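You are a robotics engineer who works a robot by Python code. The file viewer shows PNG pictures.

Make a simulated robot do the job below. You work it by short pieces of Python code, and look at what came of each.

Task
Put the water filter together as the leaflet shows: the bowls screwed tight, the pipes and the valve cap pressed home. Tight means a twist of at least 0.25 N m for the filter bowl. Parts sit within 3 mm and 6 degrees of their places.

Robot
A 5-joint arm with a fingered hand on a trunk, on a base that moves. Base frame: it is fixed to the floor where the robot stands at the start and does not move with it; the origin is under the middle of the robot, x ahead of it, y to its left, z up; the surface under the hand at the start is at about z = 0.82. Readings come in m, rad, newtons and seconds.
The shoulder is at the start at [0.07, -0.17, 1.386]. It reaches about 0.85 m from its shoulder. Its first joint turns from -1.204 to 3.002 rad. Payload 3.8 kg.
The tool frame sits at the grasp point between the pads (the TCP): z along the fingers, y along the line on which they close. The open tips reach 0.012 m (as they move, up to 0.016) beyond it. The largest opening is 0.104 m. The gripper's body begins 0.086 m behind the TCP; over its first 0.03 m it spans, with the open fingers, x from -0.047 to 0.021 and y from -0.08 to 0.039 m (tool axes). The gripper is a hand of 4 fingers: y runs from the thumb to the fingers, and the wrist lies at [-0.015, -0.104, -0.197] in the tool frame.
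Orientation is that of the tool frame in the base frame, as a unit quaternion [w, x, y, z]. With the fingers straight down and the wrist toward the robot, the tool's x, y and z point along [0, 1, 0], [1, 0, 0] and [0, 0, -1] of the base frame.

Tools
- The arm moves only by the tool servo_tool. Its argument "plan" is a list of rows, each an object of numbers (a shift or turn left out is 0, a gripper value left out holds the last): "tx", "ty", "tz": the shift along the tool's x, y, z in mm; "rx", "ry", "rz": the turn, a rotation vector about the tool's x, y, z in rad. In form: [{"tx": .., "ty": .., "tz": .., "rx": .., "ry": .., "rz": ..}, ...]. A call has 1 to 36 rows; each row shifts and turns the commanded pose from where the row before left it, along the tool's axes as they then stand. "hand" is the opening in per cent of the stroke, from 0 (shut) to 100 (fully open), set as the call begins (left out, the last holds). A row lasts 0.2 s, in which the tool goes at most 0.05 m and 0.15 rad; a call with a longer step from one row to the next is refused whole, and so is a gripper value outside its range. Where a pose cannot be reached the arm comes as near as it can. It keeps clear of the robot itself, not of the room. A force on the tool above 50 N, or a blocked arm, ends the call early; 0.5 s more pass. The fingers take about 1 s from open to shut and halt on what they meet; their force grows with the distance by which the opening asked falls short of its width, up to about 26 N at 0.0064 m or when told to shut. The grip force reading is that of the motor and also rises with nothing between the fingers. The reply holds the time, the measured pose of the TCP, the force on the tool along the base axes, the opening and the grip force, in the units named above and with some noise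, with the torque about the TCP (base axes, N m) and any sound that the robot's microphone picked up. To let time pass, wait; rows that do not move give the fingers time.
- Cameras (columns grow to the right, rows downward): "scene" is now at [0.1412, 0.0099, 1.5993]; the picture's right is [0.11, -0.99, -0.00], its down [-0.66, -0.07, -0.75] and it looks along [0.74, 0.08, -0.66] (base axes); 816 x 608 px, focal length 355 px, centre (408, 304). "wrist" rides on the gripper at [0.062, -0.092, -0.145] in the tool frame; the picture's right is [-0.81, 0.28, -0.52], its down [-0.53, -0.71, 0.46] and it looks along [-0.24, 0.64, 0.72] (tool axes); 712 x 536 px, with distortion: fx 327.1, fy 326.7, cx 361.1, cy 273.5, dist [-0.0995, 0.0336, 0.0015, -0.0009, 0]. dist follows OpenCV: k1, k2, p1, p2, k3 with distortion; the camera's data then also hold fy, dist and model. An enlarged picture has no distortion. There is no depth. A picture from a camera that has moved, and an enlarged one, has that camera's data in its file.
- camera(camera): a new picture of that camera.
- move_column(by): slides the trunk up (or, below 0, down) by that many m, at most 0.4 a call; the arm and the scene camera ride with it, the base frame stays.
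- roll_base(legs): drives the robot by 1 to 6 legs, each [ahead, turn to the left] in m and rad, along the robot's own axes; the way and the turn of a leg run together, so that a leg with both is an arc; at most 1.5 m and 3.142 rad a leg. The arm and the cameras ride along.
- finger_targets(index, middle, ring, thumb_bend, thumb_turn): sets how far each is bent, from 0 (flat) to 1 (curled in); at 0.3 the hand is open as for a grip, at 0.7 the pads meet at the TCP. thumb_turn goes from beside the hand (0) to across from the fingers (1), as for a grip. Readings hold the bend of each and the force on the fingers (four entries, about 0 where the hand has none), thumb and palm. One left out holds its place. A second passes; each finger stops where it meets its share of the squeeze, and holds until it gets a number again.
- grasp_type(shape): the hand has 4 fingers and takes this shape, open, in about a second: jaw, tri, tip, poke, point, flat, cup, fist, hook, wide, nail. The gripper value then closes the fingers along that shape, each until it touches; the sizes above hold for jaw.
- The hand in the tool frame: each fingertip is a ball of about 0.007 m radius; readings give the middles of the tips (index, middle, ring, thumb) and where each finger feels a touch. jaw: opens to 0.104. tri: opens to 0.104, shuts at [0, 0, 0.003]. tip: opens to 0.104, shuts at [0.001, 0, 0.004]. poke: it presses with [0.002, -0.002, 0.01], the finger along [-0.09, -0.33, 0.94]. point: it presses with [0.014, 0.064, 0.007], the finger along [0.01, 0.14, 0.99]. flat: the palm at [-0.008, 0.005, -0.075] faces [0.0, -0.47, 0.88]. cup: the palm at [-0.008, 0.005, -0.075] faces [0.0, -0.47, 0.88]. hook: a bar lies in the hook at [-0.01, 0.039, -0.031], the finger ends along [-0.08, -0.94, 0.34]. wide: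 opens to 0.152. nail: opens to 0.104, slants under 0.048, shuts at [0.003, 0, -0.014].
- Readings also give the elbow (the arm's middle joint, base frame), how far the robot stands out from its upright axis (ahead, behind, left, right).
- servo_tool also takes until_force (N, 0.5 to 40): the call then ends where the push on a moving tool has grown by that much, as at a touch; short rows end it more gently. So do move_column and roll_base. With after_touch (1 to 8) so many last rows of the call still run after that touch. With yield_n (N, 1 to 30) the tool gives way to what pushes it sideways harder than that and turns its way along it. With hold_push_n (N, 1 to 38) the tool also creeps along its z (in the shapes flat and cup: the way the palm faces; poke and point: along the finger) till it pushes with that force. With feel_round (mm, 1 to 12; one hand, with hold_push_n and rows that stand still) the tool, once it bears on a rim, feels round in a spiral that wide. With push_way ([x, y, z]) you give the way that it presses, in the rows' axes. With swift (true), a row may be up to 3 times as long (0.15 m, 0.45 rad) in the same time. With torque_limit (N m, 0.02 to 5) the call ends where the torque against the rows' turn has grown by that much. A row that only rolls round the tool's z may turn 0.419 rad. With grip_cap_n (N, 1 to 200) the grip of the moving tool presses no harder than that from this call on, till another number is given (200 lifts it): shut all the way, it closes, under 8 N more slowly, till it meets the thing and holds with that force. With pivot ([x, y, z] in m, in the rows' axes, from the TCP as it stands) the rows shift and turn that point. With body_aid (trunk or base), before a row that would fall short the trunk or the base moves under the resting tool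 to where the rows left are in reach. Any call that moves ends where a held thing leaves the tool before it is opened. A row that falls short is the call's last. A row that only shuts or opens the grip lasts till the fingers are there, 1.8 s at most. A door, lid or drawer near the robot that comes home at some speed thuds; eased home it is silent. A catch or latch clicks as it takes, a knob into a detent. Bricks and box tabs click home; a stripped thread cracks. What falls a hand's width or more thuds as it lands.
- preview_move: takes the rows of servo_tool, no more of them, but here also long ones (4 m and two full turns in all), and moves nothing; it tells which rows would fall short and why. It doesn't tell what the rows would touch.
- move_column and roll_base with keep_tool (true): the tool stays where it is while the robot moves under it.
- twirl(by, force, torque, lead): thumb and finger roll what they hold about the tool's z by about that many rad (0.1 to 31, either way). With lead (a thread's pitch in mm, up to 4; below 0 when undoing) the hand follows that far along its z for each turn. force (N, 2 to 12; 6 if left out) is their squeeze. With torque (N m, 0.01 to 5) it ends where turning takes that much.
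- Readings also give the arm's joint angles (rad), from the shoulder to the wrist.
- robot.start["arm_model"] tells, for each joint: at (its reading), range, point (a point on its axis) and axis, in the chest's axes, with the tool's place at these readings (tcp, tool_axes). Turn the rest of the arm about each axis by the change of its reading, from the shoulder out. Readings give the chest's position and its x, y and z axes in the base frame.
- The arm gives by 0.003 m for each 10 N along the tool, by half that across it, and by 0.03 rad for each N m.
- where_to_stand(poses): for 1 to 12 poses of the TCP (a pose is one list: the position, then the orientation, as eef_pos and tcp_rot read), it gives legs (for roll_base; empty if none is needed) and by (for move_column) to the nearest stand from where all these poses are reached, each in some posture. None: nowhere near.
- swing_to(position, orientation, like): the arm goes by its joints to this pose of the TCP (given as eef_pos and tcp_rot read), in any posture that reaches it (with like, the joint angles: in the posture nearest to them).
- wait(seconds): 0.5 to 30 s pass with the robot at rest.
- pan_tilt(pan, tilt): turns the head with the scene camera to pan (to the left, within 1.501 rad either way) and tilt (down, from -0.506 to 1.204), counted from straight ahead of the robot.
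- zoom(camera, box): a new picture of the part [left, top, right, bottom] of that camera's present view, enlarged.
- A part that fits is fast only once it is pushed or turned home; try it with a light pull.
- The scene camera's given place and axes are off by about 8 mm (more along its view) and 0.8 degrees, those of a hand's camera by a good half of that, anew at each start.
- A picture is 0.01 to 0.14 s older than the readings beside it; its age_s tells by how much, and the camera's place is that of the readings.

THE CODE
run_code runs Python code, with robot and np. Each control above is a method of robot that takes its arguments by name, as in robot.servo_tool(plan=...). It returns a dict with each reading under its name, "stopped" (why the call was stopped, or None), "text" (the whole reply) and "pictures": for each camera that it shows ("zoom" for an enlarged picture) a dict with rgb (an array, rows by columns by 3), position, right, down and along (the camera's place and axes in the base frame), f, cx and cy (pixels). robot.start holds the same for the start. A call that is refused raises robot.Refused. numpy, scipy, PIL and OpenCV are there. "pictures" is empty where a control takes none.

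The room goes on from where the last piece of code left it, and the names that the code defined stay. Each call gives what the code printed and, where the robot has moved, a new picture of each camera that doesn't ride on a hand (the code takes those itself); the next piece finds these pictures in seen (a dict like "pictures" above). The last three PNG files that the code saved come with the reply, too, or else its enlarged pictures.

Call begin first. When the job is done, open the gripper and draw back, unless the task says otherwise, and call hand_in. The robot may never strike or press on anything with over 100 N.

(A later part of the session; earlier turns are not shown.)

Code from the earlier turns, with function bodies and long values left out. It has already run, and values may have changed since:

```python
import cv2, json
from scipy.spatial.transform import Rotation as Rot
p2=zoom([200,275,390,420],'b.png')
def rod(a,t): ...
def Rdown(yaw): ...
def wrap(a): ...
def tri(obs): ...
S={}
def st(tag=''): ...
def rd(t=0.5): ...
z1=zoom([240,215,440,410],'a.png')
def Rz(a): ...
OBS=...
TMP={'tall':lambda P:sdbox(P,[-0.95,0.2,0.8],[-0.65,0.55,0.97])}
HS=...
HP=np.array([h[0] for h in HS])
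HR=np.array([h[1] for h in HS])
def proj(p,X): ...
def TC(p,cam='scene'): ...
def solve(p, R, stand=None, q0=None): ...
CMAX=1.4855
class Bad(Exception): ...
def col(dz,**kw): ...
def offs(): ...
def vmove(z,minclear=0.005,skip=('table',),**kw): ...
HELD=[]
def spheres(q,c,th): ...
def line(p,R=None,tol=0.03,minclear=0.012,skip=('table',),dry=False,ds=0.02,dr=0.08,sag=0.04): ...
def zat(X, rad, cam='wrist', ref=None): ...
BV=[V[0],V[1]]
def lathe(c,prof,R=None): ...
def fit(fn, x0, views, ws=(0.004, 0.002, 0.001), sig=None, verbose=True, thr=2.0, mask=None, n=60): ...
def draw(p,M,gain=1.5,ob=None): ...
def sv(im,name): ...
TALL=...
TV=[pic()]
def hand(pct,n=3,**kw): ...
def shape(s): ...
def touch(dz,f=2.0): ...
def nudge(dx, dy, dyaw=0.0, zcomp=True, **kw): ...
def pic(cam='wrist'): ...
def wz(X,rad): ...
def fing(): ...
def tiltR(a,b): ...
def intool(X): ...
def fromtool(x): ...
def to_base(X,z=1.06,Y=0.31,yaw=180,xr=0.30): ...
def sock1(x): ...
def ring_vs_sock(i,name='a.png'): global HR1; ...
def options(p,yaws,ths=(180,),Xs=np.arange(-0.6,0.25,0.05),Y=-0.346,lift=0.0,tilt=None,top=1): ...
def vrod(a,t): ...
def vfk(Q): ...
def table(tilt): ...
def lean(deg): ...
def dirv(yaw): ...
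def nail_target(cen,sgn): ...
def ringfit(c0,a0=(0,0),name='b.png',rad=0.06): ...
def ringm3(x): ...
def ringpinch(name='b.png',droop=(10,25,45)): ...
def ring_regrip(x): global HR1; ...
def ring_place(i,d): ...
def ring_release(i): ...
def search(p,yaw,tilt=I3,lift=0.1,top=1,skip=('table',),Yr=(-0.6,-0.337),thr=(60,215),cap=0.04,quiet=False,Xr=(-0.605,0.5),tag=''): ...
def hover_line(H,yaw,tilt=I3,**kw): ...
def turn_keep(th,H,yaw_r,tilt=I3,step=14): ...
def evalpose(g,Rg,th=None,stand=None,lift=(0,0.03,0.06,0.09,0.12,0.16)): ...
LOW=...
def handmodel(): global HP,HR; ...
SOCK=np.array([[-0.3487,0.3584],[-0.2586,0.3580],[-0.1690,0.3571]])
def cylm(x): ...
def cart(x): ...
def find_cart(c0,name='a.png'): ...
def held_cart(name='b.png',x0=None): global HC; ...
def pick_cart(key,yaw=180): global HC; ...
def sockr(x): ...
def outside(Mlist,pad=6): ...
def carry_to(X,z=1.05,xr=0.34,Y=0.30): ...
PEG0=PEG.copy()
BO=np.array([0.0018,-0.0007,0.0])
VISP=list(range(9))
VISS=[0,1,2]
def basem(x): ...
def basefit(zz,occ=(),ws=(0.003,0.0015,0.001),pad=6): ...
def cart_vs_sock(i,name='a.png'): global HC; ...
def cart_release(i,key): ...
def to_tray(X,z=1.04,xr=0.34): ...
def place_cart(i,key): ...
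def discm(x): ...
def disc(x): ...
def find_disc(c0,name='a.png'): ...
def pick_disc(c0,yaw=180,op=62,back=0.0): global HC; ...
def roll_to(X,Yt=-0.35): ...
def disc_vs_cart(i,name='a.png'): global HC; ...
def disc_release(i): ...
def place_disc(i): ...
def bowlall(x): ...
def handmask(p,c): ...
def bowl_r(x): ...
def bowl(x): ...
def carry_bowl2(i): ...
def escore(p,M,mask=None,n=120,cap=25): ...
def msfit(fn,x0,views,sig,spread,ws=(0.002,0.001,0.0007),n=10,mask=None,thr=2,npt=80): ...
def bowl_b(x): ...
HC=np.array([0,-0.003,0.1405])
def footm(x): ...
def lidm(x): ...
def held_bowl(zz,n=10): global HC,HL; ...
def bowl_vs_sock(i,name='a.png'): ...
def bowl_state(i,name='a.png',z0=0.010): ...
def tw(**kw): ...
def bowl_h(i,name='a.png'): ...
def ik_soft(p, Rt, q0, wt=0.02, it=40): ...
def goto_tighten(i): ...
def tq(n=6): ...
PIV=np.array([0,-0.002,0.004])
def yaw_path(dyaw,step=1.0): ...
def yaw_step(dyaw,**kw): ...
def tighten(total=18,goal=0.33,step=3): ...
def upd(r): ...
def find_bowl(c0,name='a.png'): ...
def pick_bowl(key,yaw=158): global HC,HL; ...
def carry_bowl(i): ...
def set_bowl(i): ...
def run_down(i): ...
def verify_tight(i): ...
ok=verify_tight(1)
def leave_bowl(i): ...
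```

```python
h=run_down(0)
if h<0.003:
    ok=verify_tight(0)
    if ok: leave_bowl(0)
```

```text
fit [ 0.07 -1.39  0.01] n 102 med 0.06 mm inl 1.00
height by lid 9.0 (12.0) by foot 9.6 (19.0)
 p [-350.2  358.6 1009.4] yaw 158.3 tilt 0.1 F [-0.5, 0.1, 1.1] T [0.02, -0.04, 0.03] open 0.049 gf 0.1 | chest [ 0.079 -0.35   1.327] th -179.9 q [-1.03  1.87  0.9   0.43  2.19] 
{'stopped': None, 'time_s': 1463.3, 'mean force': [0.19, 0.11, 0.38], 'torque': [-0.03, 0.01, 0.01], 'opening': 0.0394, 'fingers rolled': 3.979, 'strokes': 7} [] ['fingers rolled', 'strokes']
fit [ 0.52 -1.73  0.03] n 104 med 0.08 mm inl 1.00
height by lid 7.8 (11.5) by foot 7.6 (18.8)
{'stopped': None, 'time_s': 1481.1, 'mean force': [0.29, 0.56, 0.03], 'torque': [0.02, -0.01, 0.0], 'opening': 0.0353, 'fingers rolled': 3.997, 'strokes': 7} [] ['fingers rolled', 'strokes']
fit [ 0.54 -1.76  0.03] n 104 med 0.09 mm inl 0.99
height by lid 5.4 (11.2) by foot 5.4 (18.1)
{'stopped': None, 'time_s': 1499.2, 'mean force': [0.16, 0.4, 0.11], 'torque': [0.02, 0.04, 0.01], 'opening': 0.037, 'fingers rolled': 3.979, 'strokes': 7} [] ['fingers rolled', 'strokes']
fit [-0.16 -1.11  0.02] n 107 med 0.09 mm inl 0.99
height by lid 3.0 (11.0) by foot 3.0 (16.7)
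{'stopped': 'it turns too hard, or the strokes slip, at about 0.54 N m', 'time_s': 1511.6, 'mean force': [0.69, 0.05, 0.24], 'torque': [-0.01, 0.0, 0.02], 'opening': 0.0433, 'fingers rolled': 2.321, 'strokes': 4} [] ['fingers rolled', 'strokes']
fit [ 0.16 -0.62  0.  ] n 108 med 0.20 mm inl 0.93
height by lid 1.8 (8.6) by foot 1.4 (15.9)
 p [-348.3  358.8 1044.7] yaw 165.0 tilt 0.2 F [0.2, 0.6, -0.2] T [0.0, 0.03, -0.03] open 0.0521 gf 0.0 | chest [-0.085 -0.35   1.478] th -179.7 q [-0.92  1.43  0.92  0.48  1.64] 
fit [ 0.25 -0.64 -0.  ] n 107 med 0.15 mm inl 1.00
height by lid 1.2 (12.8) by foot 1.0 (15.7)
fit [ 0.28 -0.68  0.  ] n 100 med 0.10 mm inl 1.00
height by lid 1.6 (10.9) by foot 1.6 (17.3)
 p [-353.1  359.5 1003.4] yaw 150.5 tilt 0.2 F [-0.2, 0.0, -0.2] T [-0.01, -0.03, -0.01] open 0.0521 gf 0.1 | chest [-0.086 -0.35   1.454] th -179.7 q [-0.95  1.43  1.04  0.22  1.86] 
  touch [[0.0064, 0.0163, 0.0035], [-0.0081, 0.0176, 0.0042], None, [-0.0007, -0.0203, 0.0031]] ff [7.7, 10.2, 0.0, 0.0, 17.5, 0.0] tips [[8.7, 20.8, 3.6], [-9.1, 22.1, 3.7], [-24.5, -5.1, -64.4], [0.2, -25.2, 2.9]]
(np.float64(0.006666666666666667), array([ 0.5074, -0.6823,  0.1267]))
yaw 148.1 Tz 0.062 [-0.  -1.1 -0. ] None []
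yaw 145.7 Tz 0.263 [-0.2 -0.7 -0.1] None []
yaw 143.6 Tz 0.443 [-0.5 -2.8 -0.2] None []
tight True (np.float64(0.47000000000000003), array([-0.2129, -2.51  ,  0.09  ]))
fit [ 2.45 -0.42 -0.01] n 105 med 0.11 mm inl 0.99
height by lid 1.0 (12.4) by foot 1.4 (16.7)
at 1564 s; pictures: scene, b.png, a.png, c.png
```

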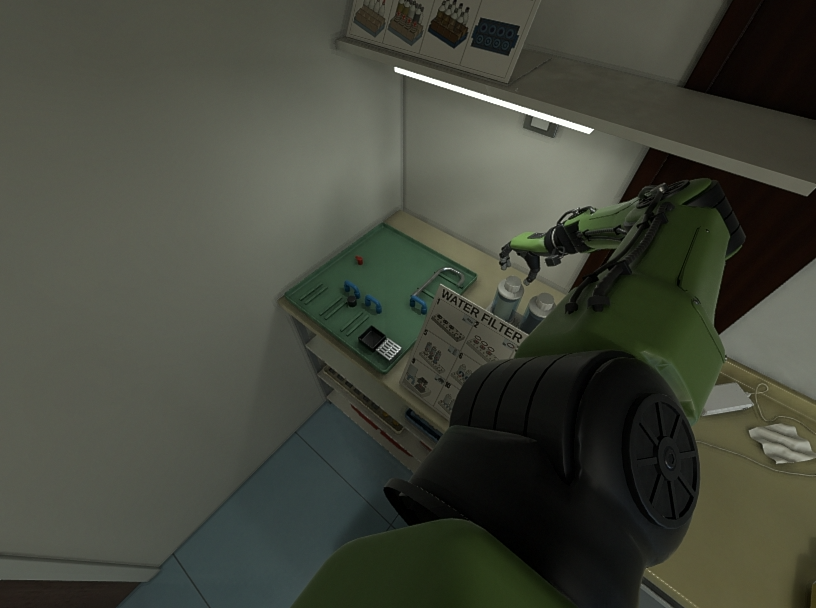

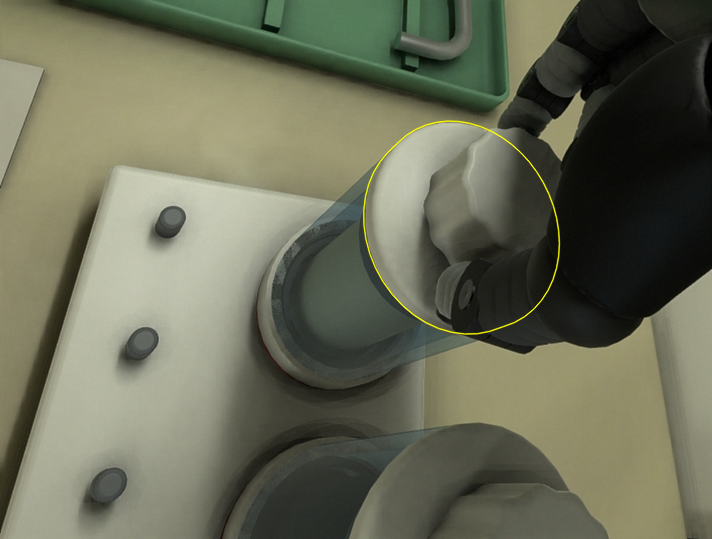

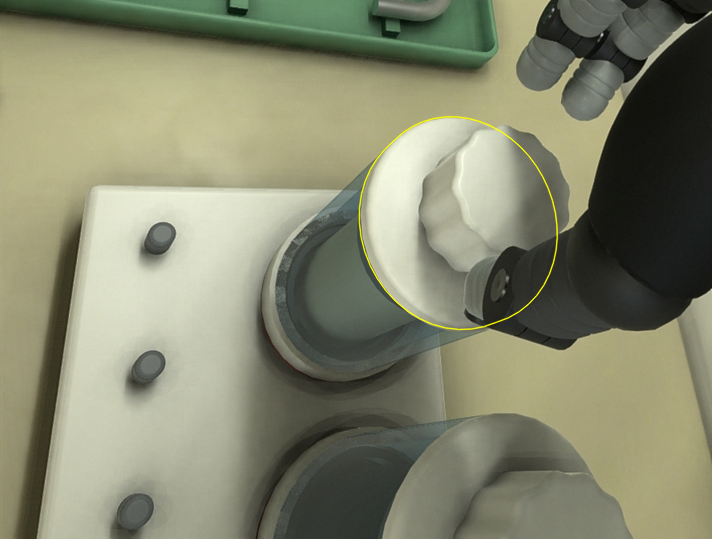

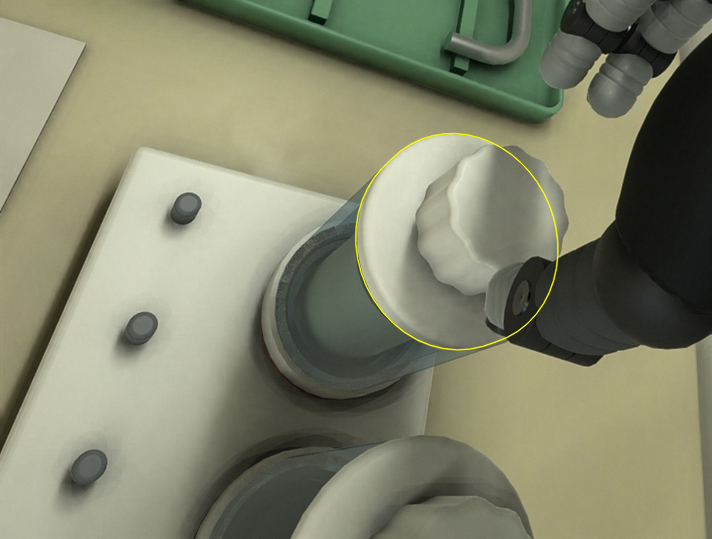

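```python
line((S['c'][0]-0.31,0.31,1.05),175); roll_to(-0.30); line((-0.70,0.16,1.0),180); hand(62,4)
def drawhand(p,gain=2.2):
    im=np.ascontiguousarray(np.clip(p['rgb']*gain,0,255).astype(np.uint8)); P,r=spheres(S['q'],S['c'],S['th']); P=P+offs()
    for X,rr in list(zip(P,r))[16:32]:
        d=(X-p['position'])@p['along']; u=proj(p,X); cv2.circle(im,(int(u[0]),int(u[1])),int(rr*p['f']/d),(255,255,0),1,cv2.LINE_AA)
    return im
HV=[]
for k,yaw in enumerate((180,250)):
    line((-0.70,0.12,1.0),yaw); rd(); sc=pic('scene'); z=zat(fromtool([0.01,-0.05,-0.1]),0.14,'scene',sc); HV.append((z,S['p'].copy(),S['R'].copy())); sv(drawhand(z),'ab'[k]+'.png')
    print(S['R'].T@(z['position']-S['p']))
```

```text
[ 0.4135 -0.3024 -0.6293]
[ 0.4215  0.2858 -0.5639]
at 1585 s; pictures: scene, a.png, b.png
```

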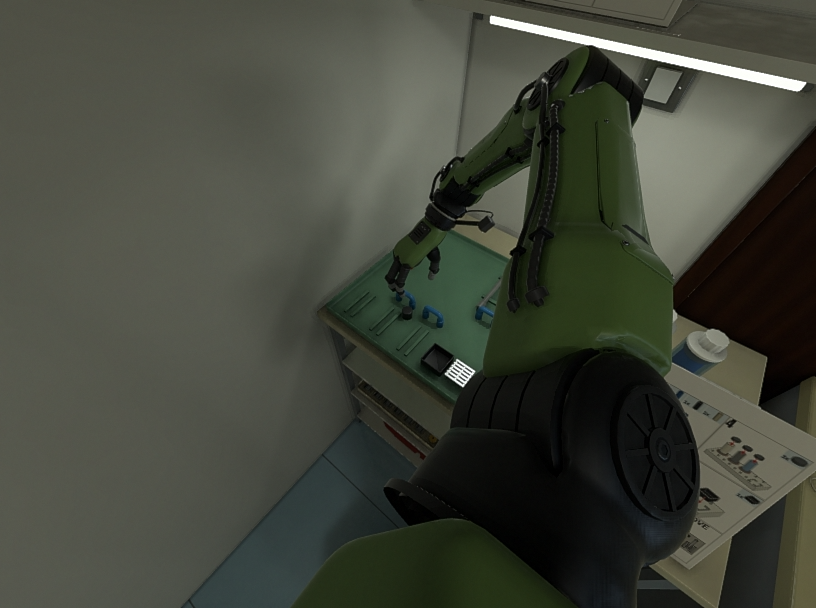

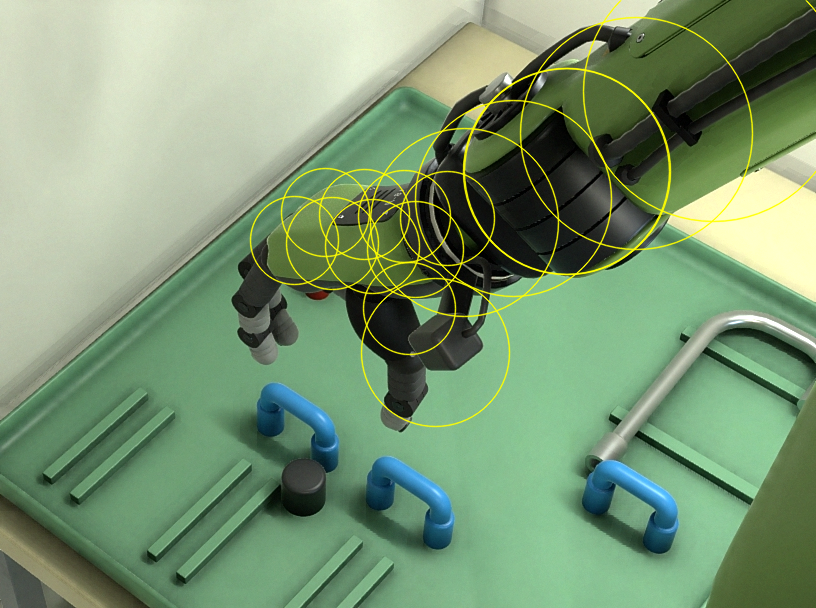

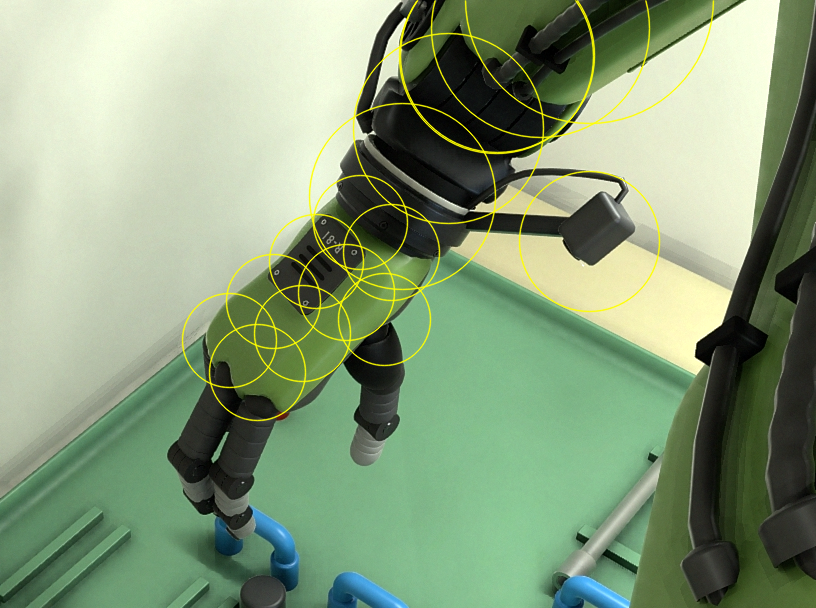

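```python
def tf(k):
    z,p,R=HV[k]; q=dict(z); q['position']=R.T@(z['position']-p)
    for a in ('right','down','along'): q[a]=R.T@z[a]
    return q
cc,e=tri([(tf(0),447,341),(tf(1),598,228)]); print('camera centre',cc,e)
HS[-1]=(cc,0.019); rd()
BLUE=[-0.6,-0.4,1.0]
def pipe_parts(x,g):
    # x: centre of the underside, yaw, roll about its length, pitch; g: socket radius, height, tube radius, bar height
    R=Rz(x[3])@rod([1,0,0],x[4])@rod([0,1,0],x[5]); rs_,hs_,rt,hb=g[:4]; M=[]
    for s in (-1,1): M.append((lathe(x[:3]+R@[s*0.0225,0,0],[(rs_,0),(rs_,hs_-0.001),(rs_-0.001,hs_)],R),-1,BLUE))
    bend=g[4]; C=[]
    for s in (-1,1):
        for a in np.linspace(0,np.pi/2,5): C.append([s*(0.0225-bend+bend*np.cos(a)),0,hb-bend+bend*np.sin(a)])
    P=(np.array(C)[:,None]+rt*SPH[None]).reshape(-1,3); M.append((x[:3]+P@R.T,-1,BLUE)); return M
k_=np.arange(150)+0.5; ph=np.arccos(1-2*k_/150); SPH=np.c_[np.cos(np.pi*(1+5**.5)*k_)*np.sin(ph),np.sin(np.pi*(1+5**.5)*k_)*np.sin(ph),np.cos(ph)]
def pipes3(x): return sum([pipe_parts(np.r_[x[3*i],x[3*i+1],0.8265,x[3*i+2],0,0],x[9:14]) for i in range(3)],[])
line((-0.69,0.17,0.93),180); rd(); PV=[wz([-0.70,0.172,0.845],0.06)]
xpp=fit(pipes3,[-0.760,0.172,0,-0.672,0.174,0,-0.567,0.262,0,0.0085,0.017,0.006,0.036,0.01],PV+[HV[0][0],HV[1][0],TC(z1),TV[0],TV[1]],ws=(0.005,0.003,0.0015,0.001),sig=[.01,.01,.1]*3+[.003]*5)
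sv(draw(PV[0],pipes3(xpp),2),'a.png'); sv(draw(HV[0][0],pipes3(xpp),2)[300:,200:],'b.png')
```

```text
camera centre [ 0.0639 -0.1029 -0.1605] 0.0013319769635458942
fit [-763.83  171.75   -7.93 -673.69  171.05  -11.09 -566.66  256.33   11.05    8.6    22.17    5.47   41.57    7.49] n 1292 med 0.40 mm inl 0.60
at 1591 s; pictures: scene, a.png, b.png
```

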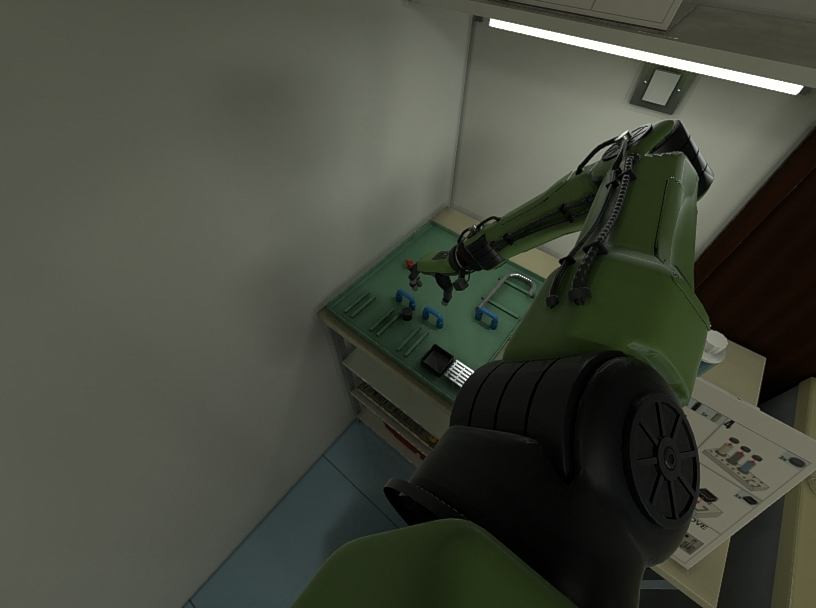

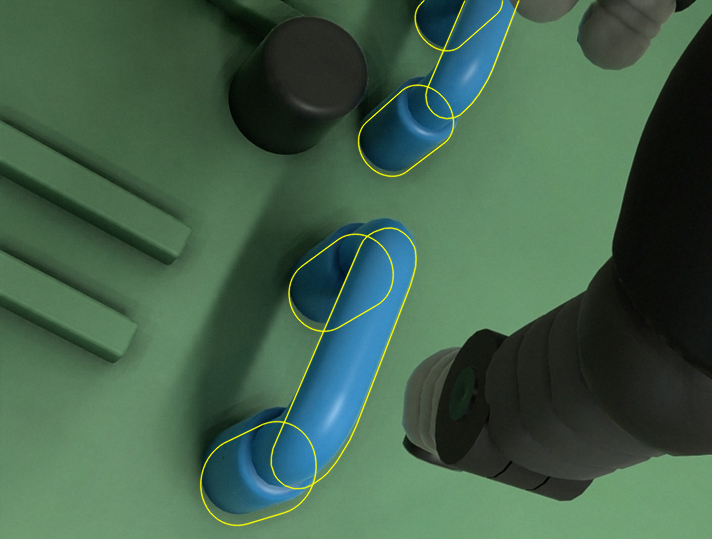

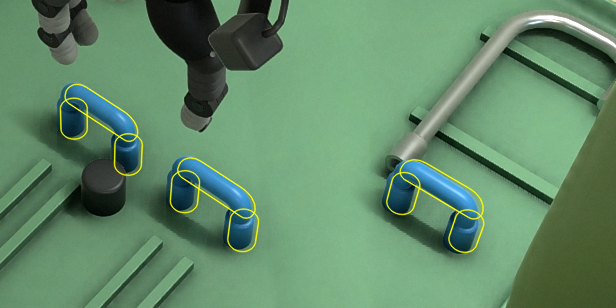

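```python
def refit(fn,x,views,sig,rounds=2,ws=(0.002,0.001)):
    views=[dict(v) for v in views]
    for k in range(rounds):
        for v in views:
            M=fn(x)
            try: o=fit(lambda d:[(m[0]+d,)+tuple(m[1:]) for m in M],np.zeros(3),[v],sig=[.003,.003,.0005],ws=(0.003,0.002,0.001),verbose=False)
            except Bad: continue
            v['position']=v['position']-o
        x=fit(fn,x,views,sig=sig,ws=ws)
    return x,views
line((-0.60,0.235,0.95),195,minclear=0.01); rd(); PV.append(wz([-0.57,0.26,0.85],0.05)); PV.append(wz([-0.70,0.172,0.845],0.06))
xpp,vv=refit(pipes3,xpp,PV+[HV[0][0],HV[1][0],TC(z1)],[.01,.01,.1]*3+[.003]*5,rounds=3)
sv(draw(vv[0],pipes3(xpp),2),'a.png'); sv(draw(vv[1],pipes3(xpp),2),'b.png'); sv(draw(vv[3],pipes3(xpp),2)[300:,200:],'c.png')
```

```text
fit [-763.85  171.92   -9.64 -673.9   170.83  -12.07 -566.64  255.96  -16.47    8.76   23.73    5.99   40.84    8.44] n 1375 med 0.14 mm inl 0.89
fit [-763.89  171.99  -10.16 -673.96  170.87  -13.44 -566.61  255.85  -17.      8.78   23.72    6.38   40.01    9.15] n 1345 med 0.11 mm inl 0.91
fit [-763.9   172.     -9.9  -673.97  170.89  -13.55 -566.58  255.76  -16.52    8.78   23.72    6.46   39.85    9.31] n 1342 med 0.11 mm inl 0.91
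at 1597 s; pictures: scene, a.png, b.png, c.png
```

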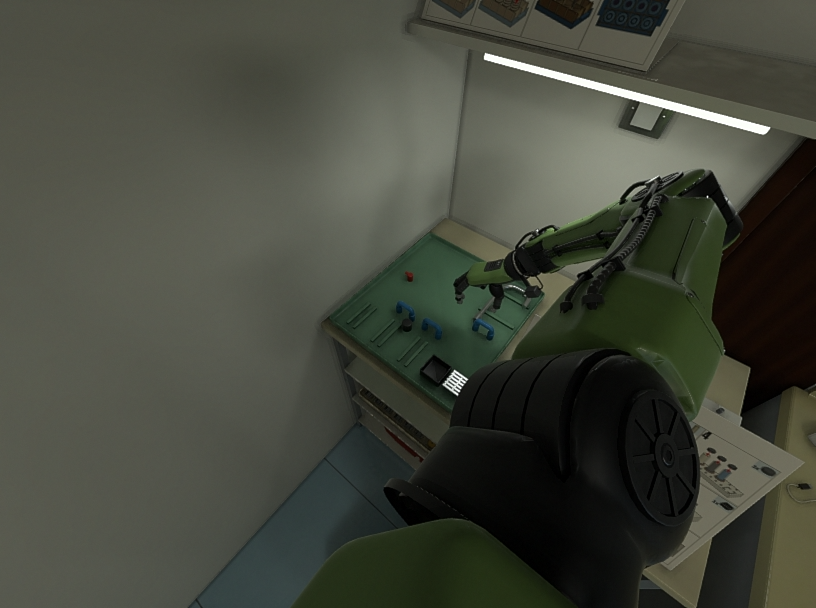

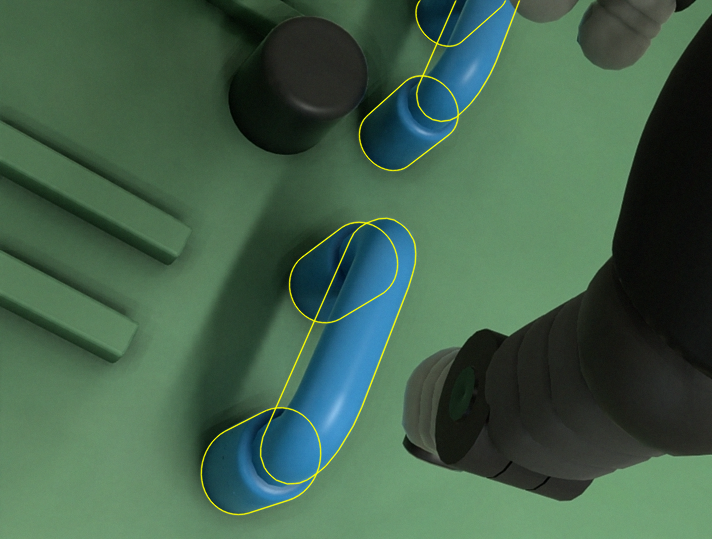

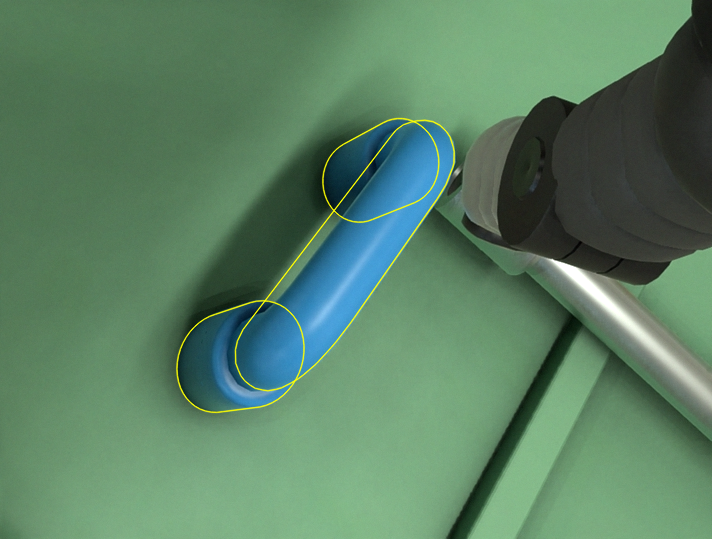

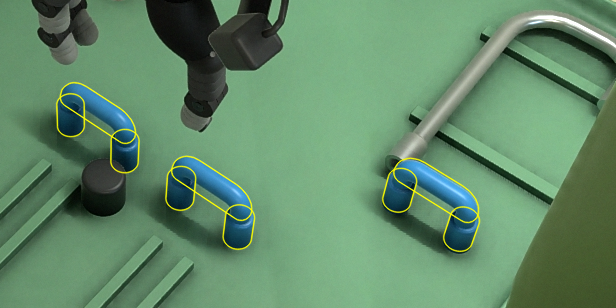

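```python
PG=xpp[9:14].copy(); PIPES={'pipeA':xpp[0:3].copy(),'pipeB':xpp[3:6].copy(),'pipeC':xpp[6:9].copy()}
PC=[(PEG0[1]+PEG0[2])/2,(PEG0[3]+PEG0[4])/2,(PEG0[5]+PEG0[6])/2]; print(PC)
hand(68,4)
def detail(q,c,th,skip=('table',)):
    P,r=spheres(q,np.array(c),th); out={}
    for k,f in list(OBS.items())+list(TMP.items()):
        if k in skip: continue
        d=f(P)-r
        if d.min()<0.03: out[k]=(round(float(d.min())*1000),int(d.argmin()))
    return out
def evd(g,Rg,X,th=180,Y=-0.35,dzs=(0,0.02,0.04)):
    s=solve(np.array(g),Rg,(X,Y,np.radians(th)))
    if s is None: return None
    return round(float(s[1]),2),round(float(s[2]),3),[detail(s[0],[X,Y,s[1]+dz],np.radians(th)) for dz in dzs]
for i in (2,1,0):
  for ln in (0,4):
    for xr in (0.25,0.35,0.42):
      print(i,ln,xr,evd(np.r_[PC[i],0.885],Rdown(np.pi)@lean(ln),PC[i][0]+xr,dzs=(0,0.025,0.05)))
```

```text
[array([-0.3061,  0.2831]), array([-0.2165,  0.2823]), array([-0.1268,  0.2815])]
2 0 0.25 (1.37, 0.116, [{'tall': (-3, 20)}, {'leaf': (23, 28), 'tall': (-2, 20)}, {'leaf': (22, 28), 'tall': (0, 11)}])
2 0 0.35 (1.3, 0.107, [{'tall': (-3, 20)}, {'leaf': (23, 28), 'tall': (-2, 20)}, {'leaf': (22, 28), 'tall': (0, 11)}])
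2 0 0.42 (1.24, 0.097, [{'tall': (-3, 20)}, {'leaf': (23, 28), 'tall': (-2, 20)}, {'leaf': (22, 28), 'tall': (0, 11)}])
2 4 0.25 (1.38, 0.117, [{'leaf': (28, 28), 'tall': (3, 20)}, {'leaf': (16, 28), 'tall': (3, 11)}, {'leaf': (10, 28), 'tall': (5, 11)}])
2 4 0.35 (1.31, 0.108, [{'leaf': (28, 28), 'tall': (3, 20)}, {'leaf': (16, 28), 'tall': (3, 11)}, {'leaf': (10, 28), 'tall': (5, 11)}])
2 4 0.42 (1.25, 0.1, [{'leaf': (28, 28), 'tall': (3, 20)}, {'leaf': (16, 28), 'tall': (3, 11)}, {'leaf': (10, 28), 'tall': (5, 11)}])
1 0 0.25 (1.36, 0.116, [{'tall': (-2, 20)}, {'leaf': (23, 28), 'tall': (-2, 20)}, {'leaf': (21, 28), 'tall': (0, 11)}])
1 0 0.35 (1.3, 0.107, [{'tall': (-2, 20)}, {'leaf': (23, 28), 'tall': (-2, 20)}, {'leaf': (21, 28), 'tall': (0, 11)}])
1 0 0.42 (1.24, 0.096, [{'tall': (-2, 20)}, {'leaf': (23, 28), 'tall': (-2, 20)}, {'leaf': (21, 28), 'tall': (0, 11)}])
1 4 0.25 (1.38, 0.117, [{'leaf': (28, 28), 'tall': (3, 20)}, {'leaf': (15, 28), 'tall': (3, 11)}, {'leaf': (10, 28), 'tall': (5, 11)}])
1 4 0.35 (1.31, 0.108, [{'leaf': (28, 28), 'tall': (3, 20)}, {'leaf': (15, 28), 'tall': (3, 11)}, {'leaf': (10, 28), 'tall': (5, 11)}])
1 4 0.42 (1.25, 0.1, [{'leaf': (28, 28), 'tall': (3, 20)}, {'leaf': (15, 28), 'tall': (3, 11)}, {'leaf': (10, 28), 'tall': (5, 11)}])
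0 0 0.25 (1.36, 0.116, [{'tall': (-3, 20)}, {'leaf': (24, 28), 'tall': (-2, 20)}, {'leaf': (22, 28), 'tall': (0, 11)}])
0 0 0.35 (1.3, 0.107, [{'tall': (-3, 20)}, {'leaf': (24, 28), 'tall': (-2, 20)}, {'leaf': (22, 28), 'tall': (0, 11)}])
0 0 0.42 (1.24, 0.096, [{'tall': (-3, 20)}, {'leaf': (24, 28), 'tall': (-2, 20)}, {'leaf': (22, 28), 'tall': (0, 11)}])
0 4 0.25 (1.38, 0.117, [{'leaf': (28, 28), 'tall': (3, 20)}, {'leaf': (16, 28), 'tall': (3, 11)}, {'leaf': (11, 28), 'tall': (5, 11)}])
0 4 0.35 (1.31, 0.108, [{'leaf': (28, 28), 'tall': (3, 20)}, {'leaf': (16, 28), 'tall': (3, 11)}, {'leaf': (11, 28), 'tall': (5, 11)}])
0 4 0.42 (1.25, 0.1, [{'leaf': (28, 28), 'tall': (3, 20)}, {'leaf': (16, 28), 'tall': (3, 11)}, {'leaf': (11, 28), 'tall': (5, 11)}])
at 1598 s; pictures: scene
```

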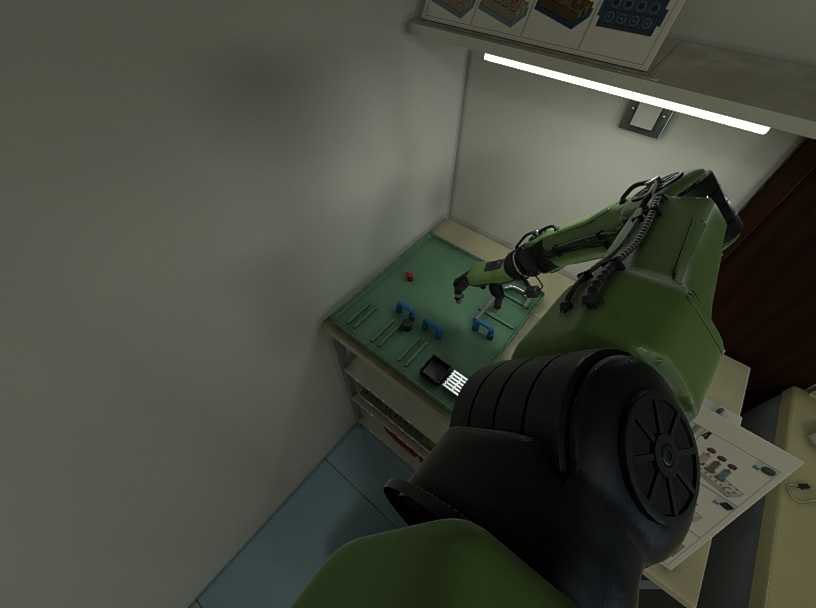

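```python
print('leaf corner',tri([(BV[0],247,131),(TC(z1),709,251),(TC(p2),733,143)]))
LEAN=lean(3.5)
def pipem(x): return pipe_parts(x,PG)
def find_pipe(x0,name='a.png'):
    rd(); zz=wz([x0[0],x0[1],0.85],0.05)
    x=fit(pipem,[x0[0],x0[1],0.8265,x0[2],0,0],[zz],sig=[.01,.01,.0003,.1,.001,.001],ws=(0.005,0.003,0.0015,0.001),mask=handmask); sv(draw(zz,pipem(x),2),name); return x
def held_pipe(zz):
    global HC,HRo
    c0=fromtool(HC); Rw=S['R']@HRo; e=Rot.from_matrix(Rw).as_euler('ZXY')
    x=fit(pipem,np.r_[c0,e],[zz],sig=[.004,.004,.0007,.08,.08,.03],ws=(0.003,0.002,0.001),mask=handmask)
    HC=intool(x[:3]); HRo=S['R'].T@Rz(x[3])@rod([1,0,0],x[4])@rod([0,1,0],x[5]); print('HC',HC*1000,'yaw/roll/pitch',np.degrees(x[3:])); return x
def pick_pipe(key):
    global HC,HRo
    x0=PIPES[key]; Rg=Rdown(np.pi+x0[2])@LEAN; hand(68,4)
    line((x0[0],x0[1],0.92),Rg); vmove(0.892); x=find_pipe(x0); LOW.pop(key)
    GP=np.array([0,-0.0025,0.004]); nudge(*(x[:2]-fromtool(GP)[:2]),dyaw=wrap(np.pi+x[3]-S['yaw']))
    touch(S['p'][2]-0.8500,2.5); st(); fing()
    if S['p'][2]>0.8535: raise Bad('touched')
    hand(0,8,grip_cap_n=8); rd(); st(); fing(); HC=intool([*fromtool(GP)[:2],0.8265]); HRo=S['R'].T@Rz(x[3]); col(0.035); rd(); st()
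    HELD[:]=[(HC+HRo@[s*0.0225,0,0.008],0.009) for s in (-1,1)]
    zz=wz(S['p'],0.05); x=held_pipe(zz); sv(draw(zz,pipem(x),2),'b.png')
roll_to(-0.39); pick_pipe('pipeA')
```

```text
leaf corner (array([-0.4575,  0.1787,  1.0839]), np.float64(0.0007500458384509445))
fit [-765.81  170.28  826.5   -13.56   -0.     -0.  ] n 117 med 0.07 mm inl 0.98
 p [-769.5  172.4  850.9] yaw 178.9 tilt 3.2 F [0.1, 0.5, 0.0] T [0.01, 0.03, 0.0] open 0.0682 gf 0.0 | chest [-0.387 -0.352  1.288] th -179.8 q [-0.93  1.63  1.61 -0.1   1.62] 
  touch None ff [0.0, 0.1, 0.1, 0.0, 0.0, 0.0] tips [[8.5, 41.6, 3.2], [-9.1, 42.9, 3.5], [-24.1, -6.9, -55.3], [0.3, -42.3, 3.4]]
 p [-769.4  172.2  850.9] yaw 178.9 tilt 3.2 F [-0.32, 0.02, 0.36] T [0.0, 0.03, 0.0] open 0.0537 gf 8.2 | chest [-0.387 -0.352  1.288] th -179.8 q [-0.93  1.63  1.61 -0.1   1.62] 
  touch [[0.005, 0.0308, 0.0043], [-0.0067, 0.0311, 0.0037], None, [0.0005, -0.0302, 0.0028]] ff [3.9, 3.3, 0.0, 0.1, 7.8, 0.0] tips [[9.0, 34.1, 3.4], [-8.4, 33.5, 3.8], [-25.4, -4.8, -65.2], [0.1, -35.0, 2.9]]
 p [-767.9  170.9  886.7] yaw 178.9 tilt 3.2 F [-0.22, -0.22, -0.48] T [-0.02, -0.02, -0.01] open 0.0537 gf 8.1 | chest [-0.387 -0.351  1.321] th -179.8 q [-0.93  1.63  1.61 -0.1   1.62] 
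fit [-767.84  170.85  862.34  -21.32    5.8    -1.63] n 70 med 0.05 mm inl 1.00
HC [ 1.4493  0.03   24.3211] yaw/roll/pitch [-1.2216  0.3321 -0.0936]
at 1615 s; pictures: scene, a.png, b.png
```

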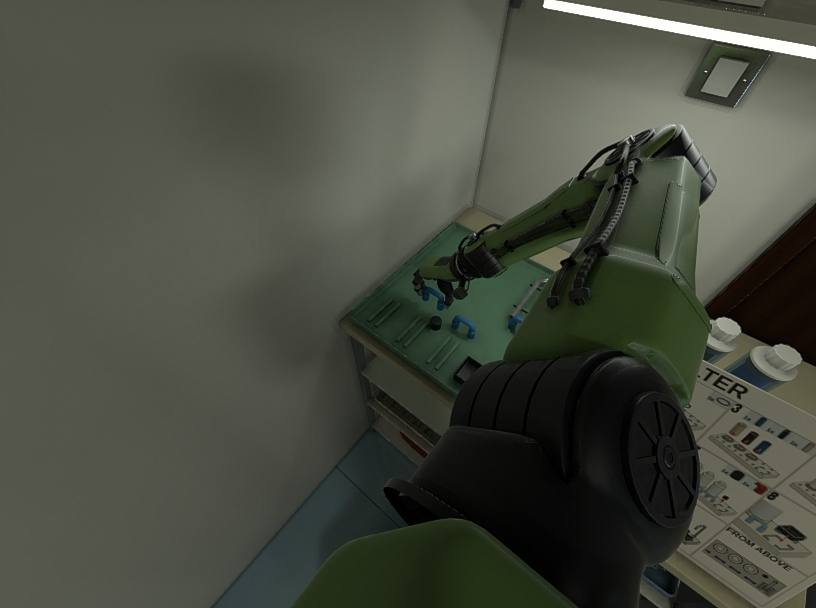

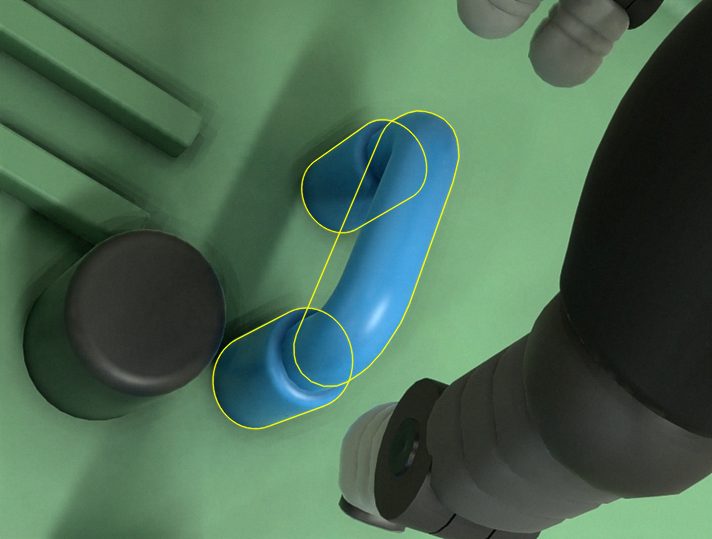

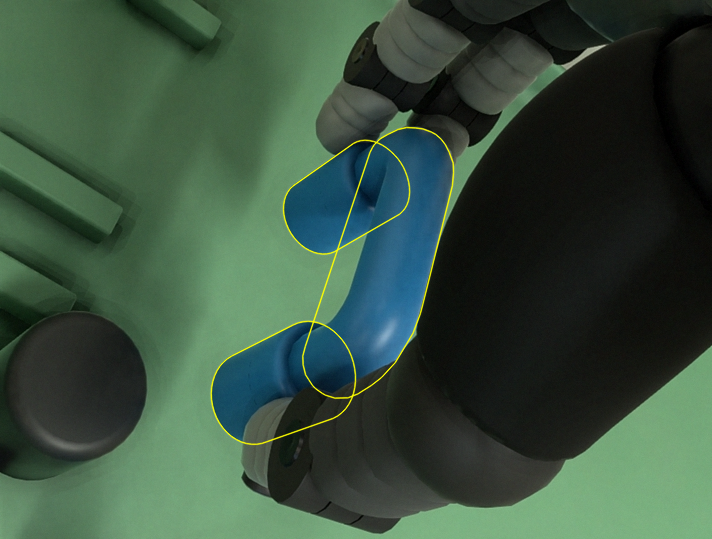

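```python
import inspect
st()
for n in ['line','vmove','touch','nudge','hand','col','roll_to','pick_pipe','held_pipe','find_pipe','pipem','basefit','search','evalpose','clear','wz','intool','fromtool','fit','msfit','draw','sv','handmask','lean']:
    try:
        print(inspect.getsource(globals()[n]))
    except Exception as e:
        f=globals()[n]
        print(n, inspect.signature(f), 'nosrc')
```

```text
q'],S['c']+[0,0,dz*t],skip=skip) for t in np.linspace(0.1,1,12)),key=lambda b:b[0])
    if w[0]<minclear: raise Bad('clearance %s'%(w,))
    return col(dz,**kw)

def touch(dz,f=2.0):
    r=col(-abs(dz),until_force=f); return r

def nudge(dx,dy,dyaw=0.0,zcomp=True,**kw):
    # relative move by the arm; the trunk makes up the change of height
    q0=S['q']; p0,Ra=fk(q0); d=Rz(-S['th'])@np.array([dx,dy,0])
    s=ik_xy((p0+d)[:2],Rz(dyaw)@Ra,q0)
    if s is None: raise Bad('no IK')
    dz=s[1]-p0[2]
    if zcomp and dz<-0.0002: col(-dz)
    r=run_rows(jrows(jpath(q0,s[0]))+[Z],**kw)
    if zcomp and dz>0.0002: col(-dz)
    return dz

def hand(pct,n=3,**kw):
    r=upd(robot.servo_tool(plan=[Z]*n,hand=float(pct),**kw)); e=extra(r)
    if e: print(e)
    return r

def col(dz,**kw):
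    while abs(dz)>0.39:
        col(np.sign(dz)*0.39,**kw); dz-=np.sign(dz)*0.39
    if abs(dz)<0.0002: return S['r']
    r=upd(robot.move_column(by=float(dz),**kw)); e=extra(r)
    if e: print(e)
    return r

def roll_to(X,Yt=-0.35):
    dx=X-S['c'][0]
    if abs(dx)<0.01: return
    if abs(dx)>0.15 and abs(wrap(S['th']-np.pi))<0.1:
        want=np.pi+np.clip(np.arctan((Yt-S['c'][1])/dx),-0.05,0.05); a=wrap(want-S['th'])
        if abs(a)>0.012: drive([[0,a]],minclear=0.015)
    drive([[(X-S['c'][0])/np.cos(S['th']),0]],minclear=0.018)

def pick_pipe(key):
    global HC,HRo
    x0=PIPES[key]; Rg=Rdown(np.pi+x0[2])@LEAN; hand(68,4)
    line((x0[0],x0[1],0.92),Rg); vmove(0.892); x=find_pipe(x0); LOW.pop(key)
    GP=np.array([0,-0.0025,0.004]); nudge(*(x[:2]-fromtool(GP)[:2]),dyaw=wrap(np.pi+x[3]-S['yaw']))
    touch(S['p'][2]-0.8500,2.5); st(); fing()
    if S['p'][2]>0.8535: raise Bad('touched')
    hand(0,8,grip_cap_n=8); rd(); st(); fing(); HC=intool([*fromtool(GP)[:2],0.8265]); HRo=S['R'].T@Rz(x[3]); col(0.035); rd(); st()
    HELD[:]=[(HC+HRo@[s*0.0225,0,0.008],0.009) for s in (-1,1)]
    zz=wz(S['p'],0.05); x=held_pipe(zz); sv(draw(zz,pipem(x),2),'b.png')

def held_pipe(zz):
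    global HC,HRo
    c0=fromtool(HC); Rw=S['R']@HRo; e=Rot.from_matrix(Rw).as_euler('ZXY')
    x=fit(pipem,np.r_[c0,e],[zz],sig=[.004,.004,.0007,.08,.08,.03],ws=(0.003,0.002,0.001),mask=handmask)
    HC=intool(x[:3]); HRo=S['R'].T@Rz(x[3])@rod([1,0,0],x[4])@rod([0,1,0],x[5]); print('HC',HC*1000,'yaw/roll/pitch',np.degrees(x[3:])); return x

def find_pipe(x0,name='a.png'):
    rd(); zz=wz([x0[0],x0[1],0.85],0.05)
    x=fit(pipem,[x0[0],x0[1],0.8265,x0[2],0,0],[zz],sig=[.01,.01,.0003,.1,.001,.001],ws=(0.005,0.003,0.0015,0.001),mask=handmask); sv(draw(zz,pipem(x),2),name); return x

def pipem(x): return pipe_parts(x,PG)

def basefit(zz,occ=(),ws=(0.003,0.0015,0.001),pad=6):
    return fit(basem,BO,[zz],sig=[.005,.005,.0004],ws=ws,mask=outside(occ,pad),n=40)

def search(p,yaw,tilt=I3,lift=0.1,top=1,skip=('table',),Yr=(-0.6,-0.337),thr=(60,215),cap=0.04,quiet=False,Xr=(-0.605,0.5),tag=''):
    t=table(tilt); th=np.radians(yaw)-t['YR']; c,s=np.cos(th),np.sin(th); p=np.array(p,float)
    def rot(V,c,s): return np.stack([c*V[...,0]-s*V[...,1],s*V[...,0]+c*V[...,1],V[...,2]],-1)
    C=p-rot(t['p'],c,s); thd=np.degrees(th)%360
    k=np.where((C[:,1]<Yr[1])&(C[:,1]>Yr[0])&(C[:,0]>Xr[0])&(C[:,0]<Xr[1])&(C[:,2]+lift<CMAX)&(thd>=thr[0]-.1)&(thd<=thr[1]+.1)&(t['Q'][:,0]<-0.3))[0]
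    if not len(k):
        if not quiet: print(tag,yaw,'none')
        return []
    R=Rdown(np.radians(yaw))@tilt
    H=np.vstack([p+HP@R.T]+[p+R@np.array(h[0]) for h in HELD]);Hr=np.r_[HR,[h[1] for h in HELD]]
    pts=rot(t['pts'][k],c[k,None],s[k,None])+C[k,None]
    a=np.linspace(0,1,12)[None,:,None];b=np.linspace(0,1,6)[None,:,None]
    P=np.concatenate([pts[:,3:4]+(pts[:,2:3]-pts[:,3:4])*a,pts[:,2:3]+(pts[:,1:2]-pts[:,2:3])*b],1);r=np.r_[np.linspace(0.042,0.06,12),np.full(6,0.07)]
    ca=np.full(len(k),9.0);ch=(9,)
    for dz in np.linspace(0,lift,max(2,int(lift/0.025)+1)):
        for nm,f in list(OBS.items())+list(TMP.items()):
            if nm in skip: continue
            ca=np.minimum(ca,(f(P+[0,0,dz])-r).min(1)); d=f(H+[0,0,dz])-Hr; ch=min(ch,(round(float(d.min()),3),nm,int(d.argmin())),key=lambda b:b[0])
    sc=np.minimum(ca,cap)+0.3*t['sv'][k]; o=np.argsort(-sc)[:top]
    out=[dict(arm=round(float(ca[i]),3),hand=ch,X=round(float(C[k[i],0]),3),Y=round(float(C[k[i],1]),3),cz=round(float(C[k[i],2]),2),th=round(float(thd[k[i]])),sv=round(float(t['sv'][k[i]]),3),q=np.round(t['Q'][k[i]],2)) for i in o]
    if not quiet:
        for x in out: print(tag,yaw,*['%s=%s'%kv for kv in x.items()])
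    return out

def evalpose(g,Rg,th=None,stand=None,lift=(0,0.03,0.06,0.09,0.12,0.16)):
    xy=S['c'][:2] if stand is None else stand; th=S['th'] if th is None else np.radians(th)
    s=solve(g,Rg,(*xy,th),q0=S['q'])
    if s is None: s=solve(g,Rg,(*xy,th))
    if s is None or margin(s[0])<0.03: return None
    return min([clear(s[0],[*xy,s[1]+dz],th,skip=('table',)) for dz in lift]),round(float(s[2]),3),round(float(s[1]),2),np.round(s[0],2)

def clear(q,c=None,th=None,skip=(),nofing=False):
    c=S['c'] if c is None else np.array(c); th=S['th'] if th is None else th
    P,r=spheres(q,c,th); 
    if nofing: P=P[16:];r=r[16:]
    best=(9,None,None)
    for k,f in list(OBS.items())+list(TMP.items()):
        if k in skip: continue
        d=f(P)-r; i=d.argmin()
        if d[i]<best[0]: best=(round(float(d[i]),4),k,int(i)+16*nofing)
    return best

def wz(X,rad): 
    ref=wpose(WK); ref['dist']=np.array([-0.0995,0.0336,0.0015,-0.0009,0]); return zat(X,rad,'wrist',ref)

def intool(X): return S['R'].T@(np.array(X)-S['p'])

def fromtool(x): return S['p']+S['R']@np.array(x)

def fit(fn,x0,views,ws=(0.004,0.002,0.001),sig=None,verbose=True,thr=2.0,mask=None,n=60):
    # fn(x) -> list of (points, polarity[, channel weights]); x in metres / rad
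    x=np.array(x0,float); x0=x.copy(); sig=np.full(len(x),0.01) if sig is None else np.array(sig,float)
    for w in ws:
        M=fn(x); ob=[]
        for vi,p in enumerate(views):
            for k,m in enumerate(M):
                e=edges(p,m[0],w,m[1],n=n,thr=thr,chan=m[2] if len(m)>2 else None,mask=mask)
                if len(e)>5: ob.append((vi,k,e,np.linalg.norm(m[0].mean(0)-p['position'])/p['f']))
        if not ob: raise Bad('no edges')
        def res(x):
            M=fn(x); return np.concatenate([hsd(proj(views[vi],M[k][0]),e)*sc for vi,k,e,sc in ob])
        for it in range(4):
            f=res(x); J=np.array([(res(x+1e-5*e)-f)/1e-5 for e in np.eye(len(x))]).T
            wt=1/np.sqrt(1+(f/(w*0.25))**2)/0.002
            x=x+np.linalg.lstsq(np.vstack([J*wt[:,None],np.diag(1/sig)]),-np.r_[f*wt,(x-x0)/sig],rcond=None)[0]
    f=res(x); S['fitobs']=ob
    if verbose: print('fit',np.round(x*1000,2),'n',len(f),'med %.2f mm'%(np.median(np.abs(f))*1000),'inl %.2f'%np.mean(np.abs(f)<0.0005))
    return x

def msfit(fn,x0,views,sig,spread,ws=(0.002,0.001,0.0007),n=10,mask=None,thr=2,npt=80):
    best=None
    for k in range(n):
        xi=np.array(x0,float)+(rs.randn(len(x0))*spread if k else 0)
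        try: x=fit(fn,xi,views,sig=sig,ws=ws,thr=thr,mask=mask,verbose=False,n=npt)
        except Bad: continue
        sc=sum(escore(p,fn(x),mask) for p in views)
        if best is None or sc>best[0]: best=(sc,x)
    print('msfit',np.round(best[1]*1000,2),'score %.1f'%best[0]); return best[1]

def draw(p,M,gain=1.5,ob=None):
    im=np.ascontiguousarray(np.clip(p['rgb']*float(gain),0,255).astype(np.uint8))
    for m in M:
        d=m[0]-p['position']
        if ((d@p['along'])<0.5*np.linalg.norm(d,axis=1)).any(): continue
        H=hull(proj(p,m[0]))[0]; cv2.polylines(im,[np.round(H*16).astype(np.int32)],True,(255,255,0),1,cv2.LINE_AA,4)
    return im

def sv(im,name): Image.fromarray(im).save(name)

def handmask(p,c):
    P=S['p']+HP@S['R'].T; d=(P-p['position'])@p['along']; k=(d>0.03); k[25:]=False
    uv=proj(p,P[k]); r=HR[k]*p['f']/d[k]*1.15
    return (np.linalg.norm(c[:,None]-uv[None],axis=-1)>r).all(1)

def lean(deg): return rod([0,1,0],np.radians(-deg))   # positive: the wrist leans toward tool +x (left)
at 1615 s; pictures: none, as the robot has not moved
```

```python
st()
print(PG, VISP, VISS, BO, PIPES, LOW.keys(), TALL.keys(), OBS.keys())
```

```text
p [-767.9  170.9  886.7] yaw 178.9 tilt 3.2 F [-0.22, -0.22, -0.48] T [-0.02, -0.02, -0.01] open 0.0537 gf 8.1 | chest [-0.387 -0.351  1.321] th -179.8 q [-0.93  1.63  1.61 -0.1   1.62] 
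[0.0088 0.0237 0.0065 0.0399 0.0093] [0, 1, 2, 3, 4, 5, 6, 7, 8] [0, 1, 2] [ 0.0018 -0.0007  0.    ] {'pipeA': array([-0.7639,  0.172 , -0.0099]), 'pipeB': array([-0.674 ,  0.1709, -0.0136]), 'pipeC': array([-0.5666,  0.2558, -0.0165])} dict_keys(['drip', 'grate', 'pipeB', 'pipeC', 'cap', 'tap', 'red']) dict_keys(['s2', 'k2', 's1', 'k1', 's0', 'k0']) dict_keys(['leaf', 'stand', 'shelf', 'wall', 'back', 'cab', 'counter', 'table'])
at 1615 s; pictures: none, as the robot has not moved
```

```python
print(TMP.keys()); print(HP*1000, HR*1000)
Rp=Rdown(np.pi)@LEAN
for xr in (0.25,0.3,0.34,0.38,0.42):
    g=np.array([PC[2][0],PC[2][1],0.885]); print(xr, evalpose(g,Rp,180,np.array([g[0]+xr,-0.35]),lift=(0,0.02,0.04,0.06,0.09,0.12,0.16)))
p=pic('scene'); sv(p['rgb'],'a.png')
```

```text
dict_keys(['low', 'tall'])
[[   9.       34.1       3.4   ]
 [   8.6667   35.575   -17.7333]
 [   8.3333   37.05    -38.8667]
 [   8.       38.525   -60.    ]
 [  -8.4      33.5       3.8   ]
 [  -9.6      35.125   -17.4667]
 [ -10.8      36.75    -38.7333]
 [ -12.       38.375   -60.    ]
 [ -25.4      -4.8     -65.2   ]
 [ -27.6       6.8     -63.4667]
 [ -29.8      18.4     -61.7333]
 [ -32.       30.      -60.    ]
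 [   0.1     -35.        2.9   ]
 [   0.0667  -39.0833  -18.0667]
 [   0.0333  -43.1667  -39.0333]
 [   0.      -47.25    -60.    ]
 [   0.       25.      -85.    ]
 [   0.        1.6667  -98.3333]
 [   0.      -21.6667 -111.6667]
 [   0.      -45.     -125.    ]
 [ -25.       25.      -85.    ]
 [ -25.        1.6667  -98.3333]
 [ -25.      -21.6667 -111.6667]
 [ -25.      -45.     -125.    ]
 [   0.      -45.      -85.    ]
 [ -15.      -60.     -140.    ]
 [ -15.      -82.     -168.5   ]
 [ -15.     -104.     -197.    ]
 [  63.9172 -102.9207 -160.485 ]] [ 8. 10. 11. 12.  8. 10. 11. 12.  8. 10. 11. 12.  9. 11. 14. 17. 22. 22. 22. 22. 22. 22. 22. 22. 22. 42. 42. 42. 19.]
0.25 ((0.0024, 'tall', 20), 0.117, 1.38, array([-0.91,  1.32,  1.16,  0.36,  1.28]))
0.3 ((0.0024, 'tall', 20), 0.113, 1.34, array([-0.92,  1.45,  1.2 ,  0.32,  1.41]))
0.34 ((0.0024, 'tall', 20), 0.109, 1.32, array([-0.92,  1.55,  1.22,  0.3 ,  1.52]))
0.38 ((0.0024, 'tall', 20), 0.105, 1.28, array([-0.93,  1.67,  1.21,  0.31,  1.63]))
0.42 ((0.0024, 'tall', 20), 0.1, 1.25, array([-0.93,  1.78,  1.18,  0.34,  1.74]))
at 1615 s; pictures: a.png
```

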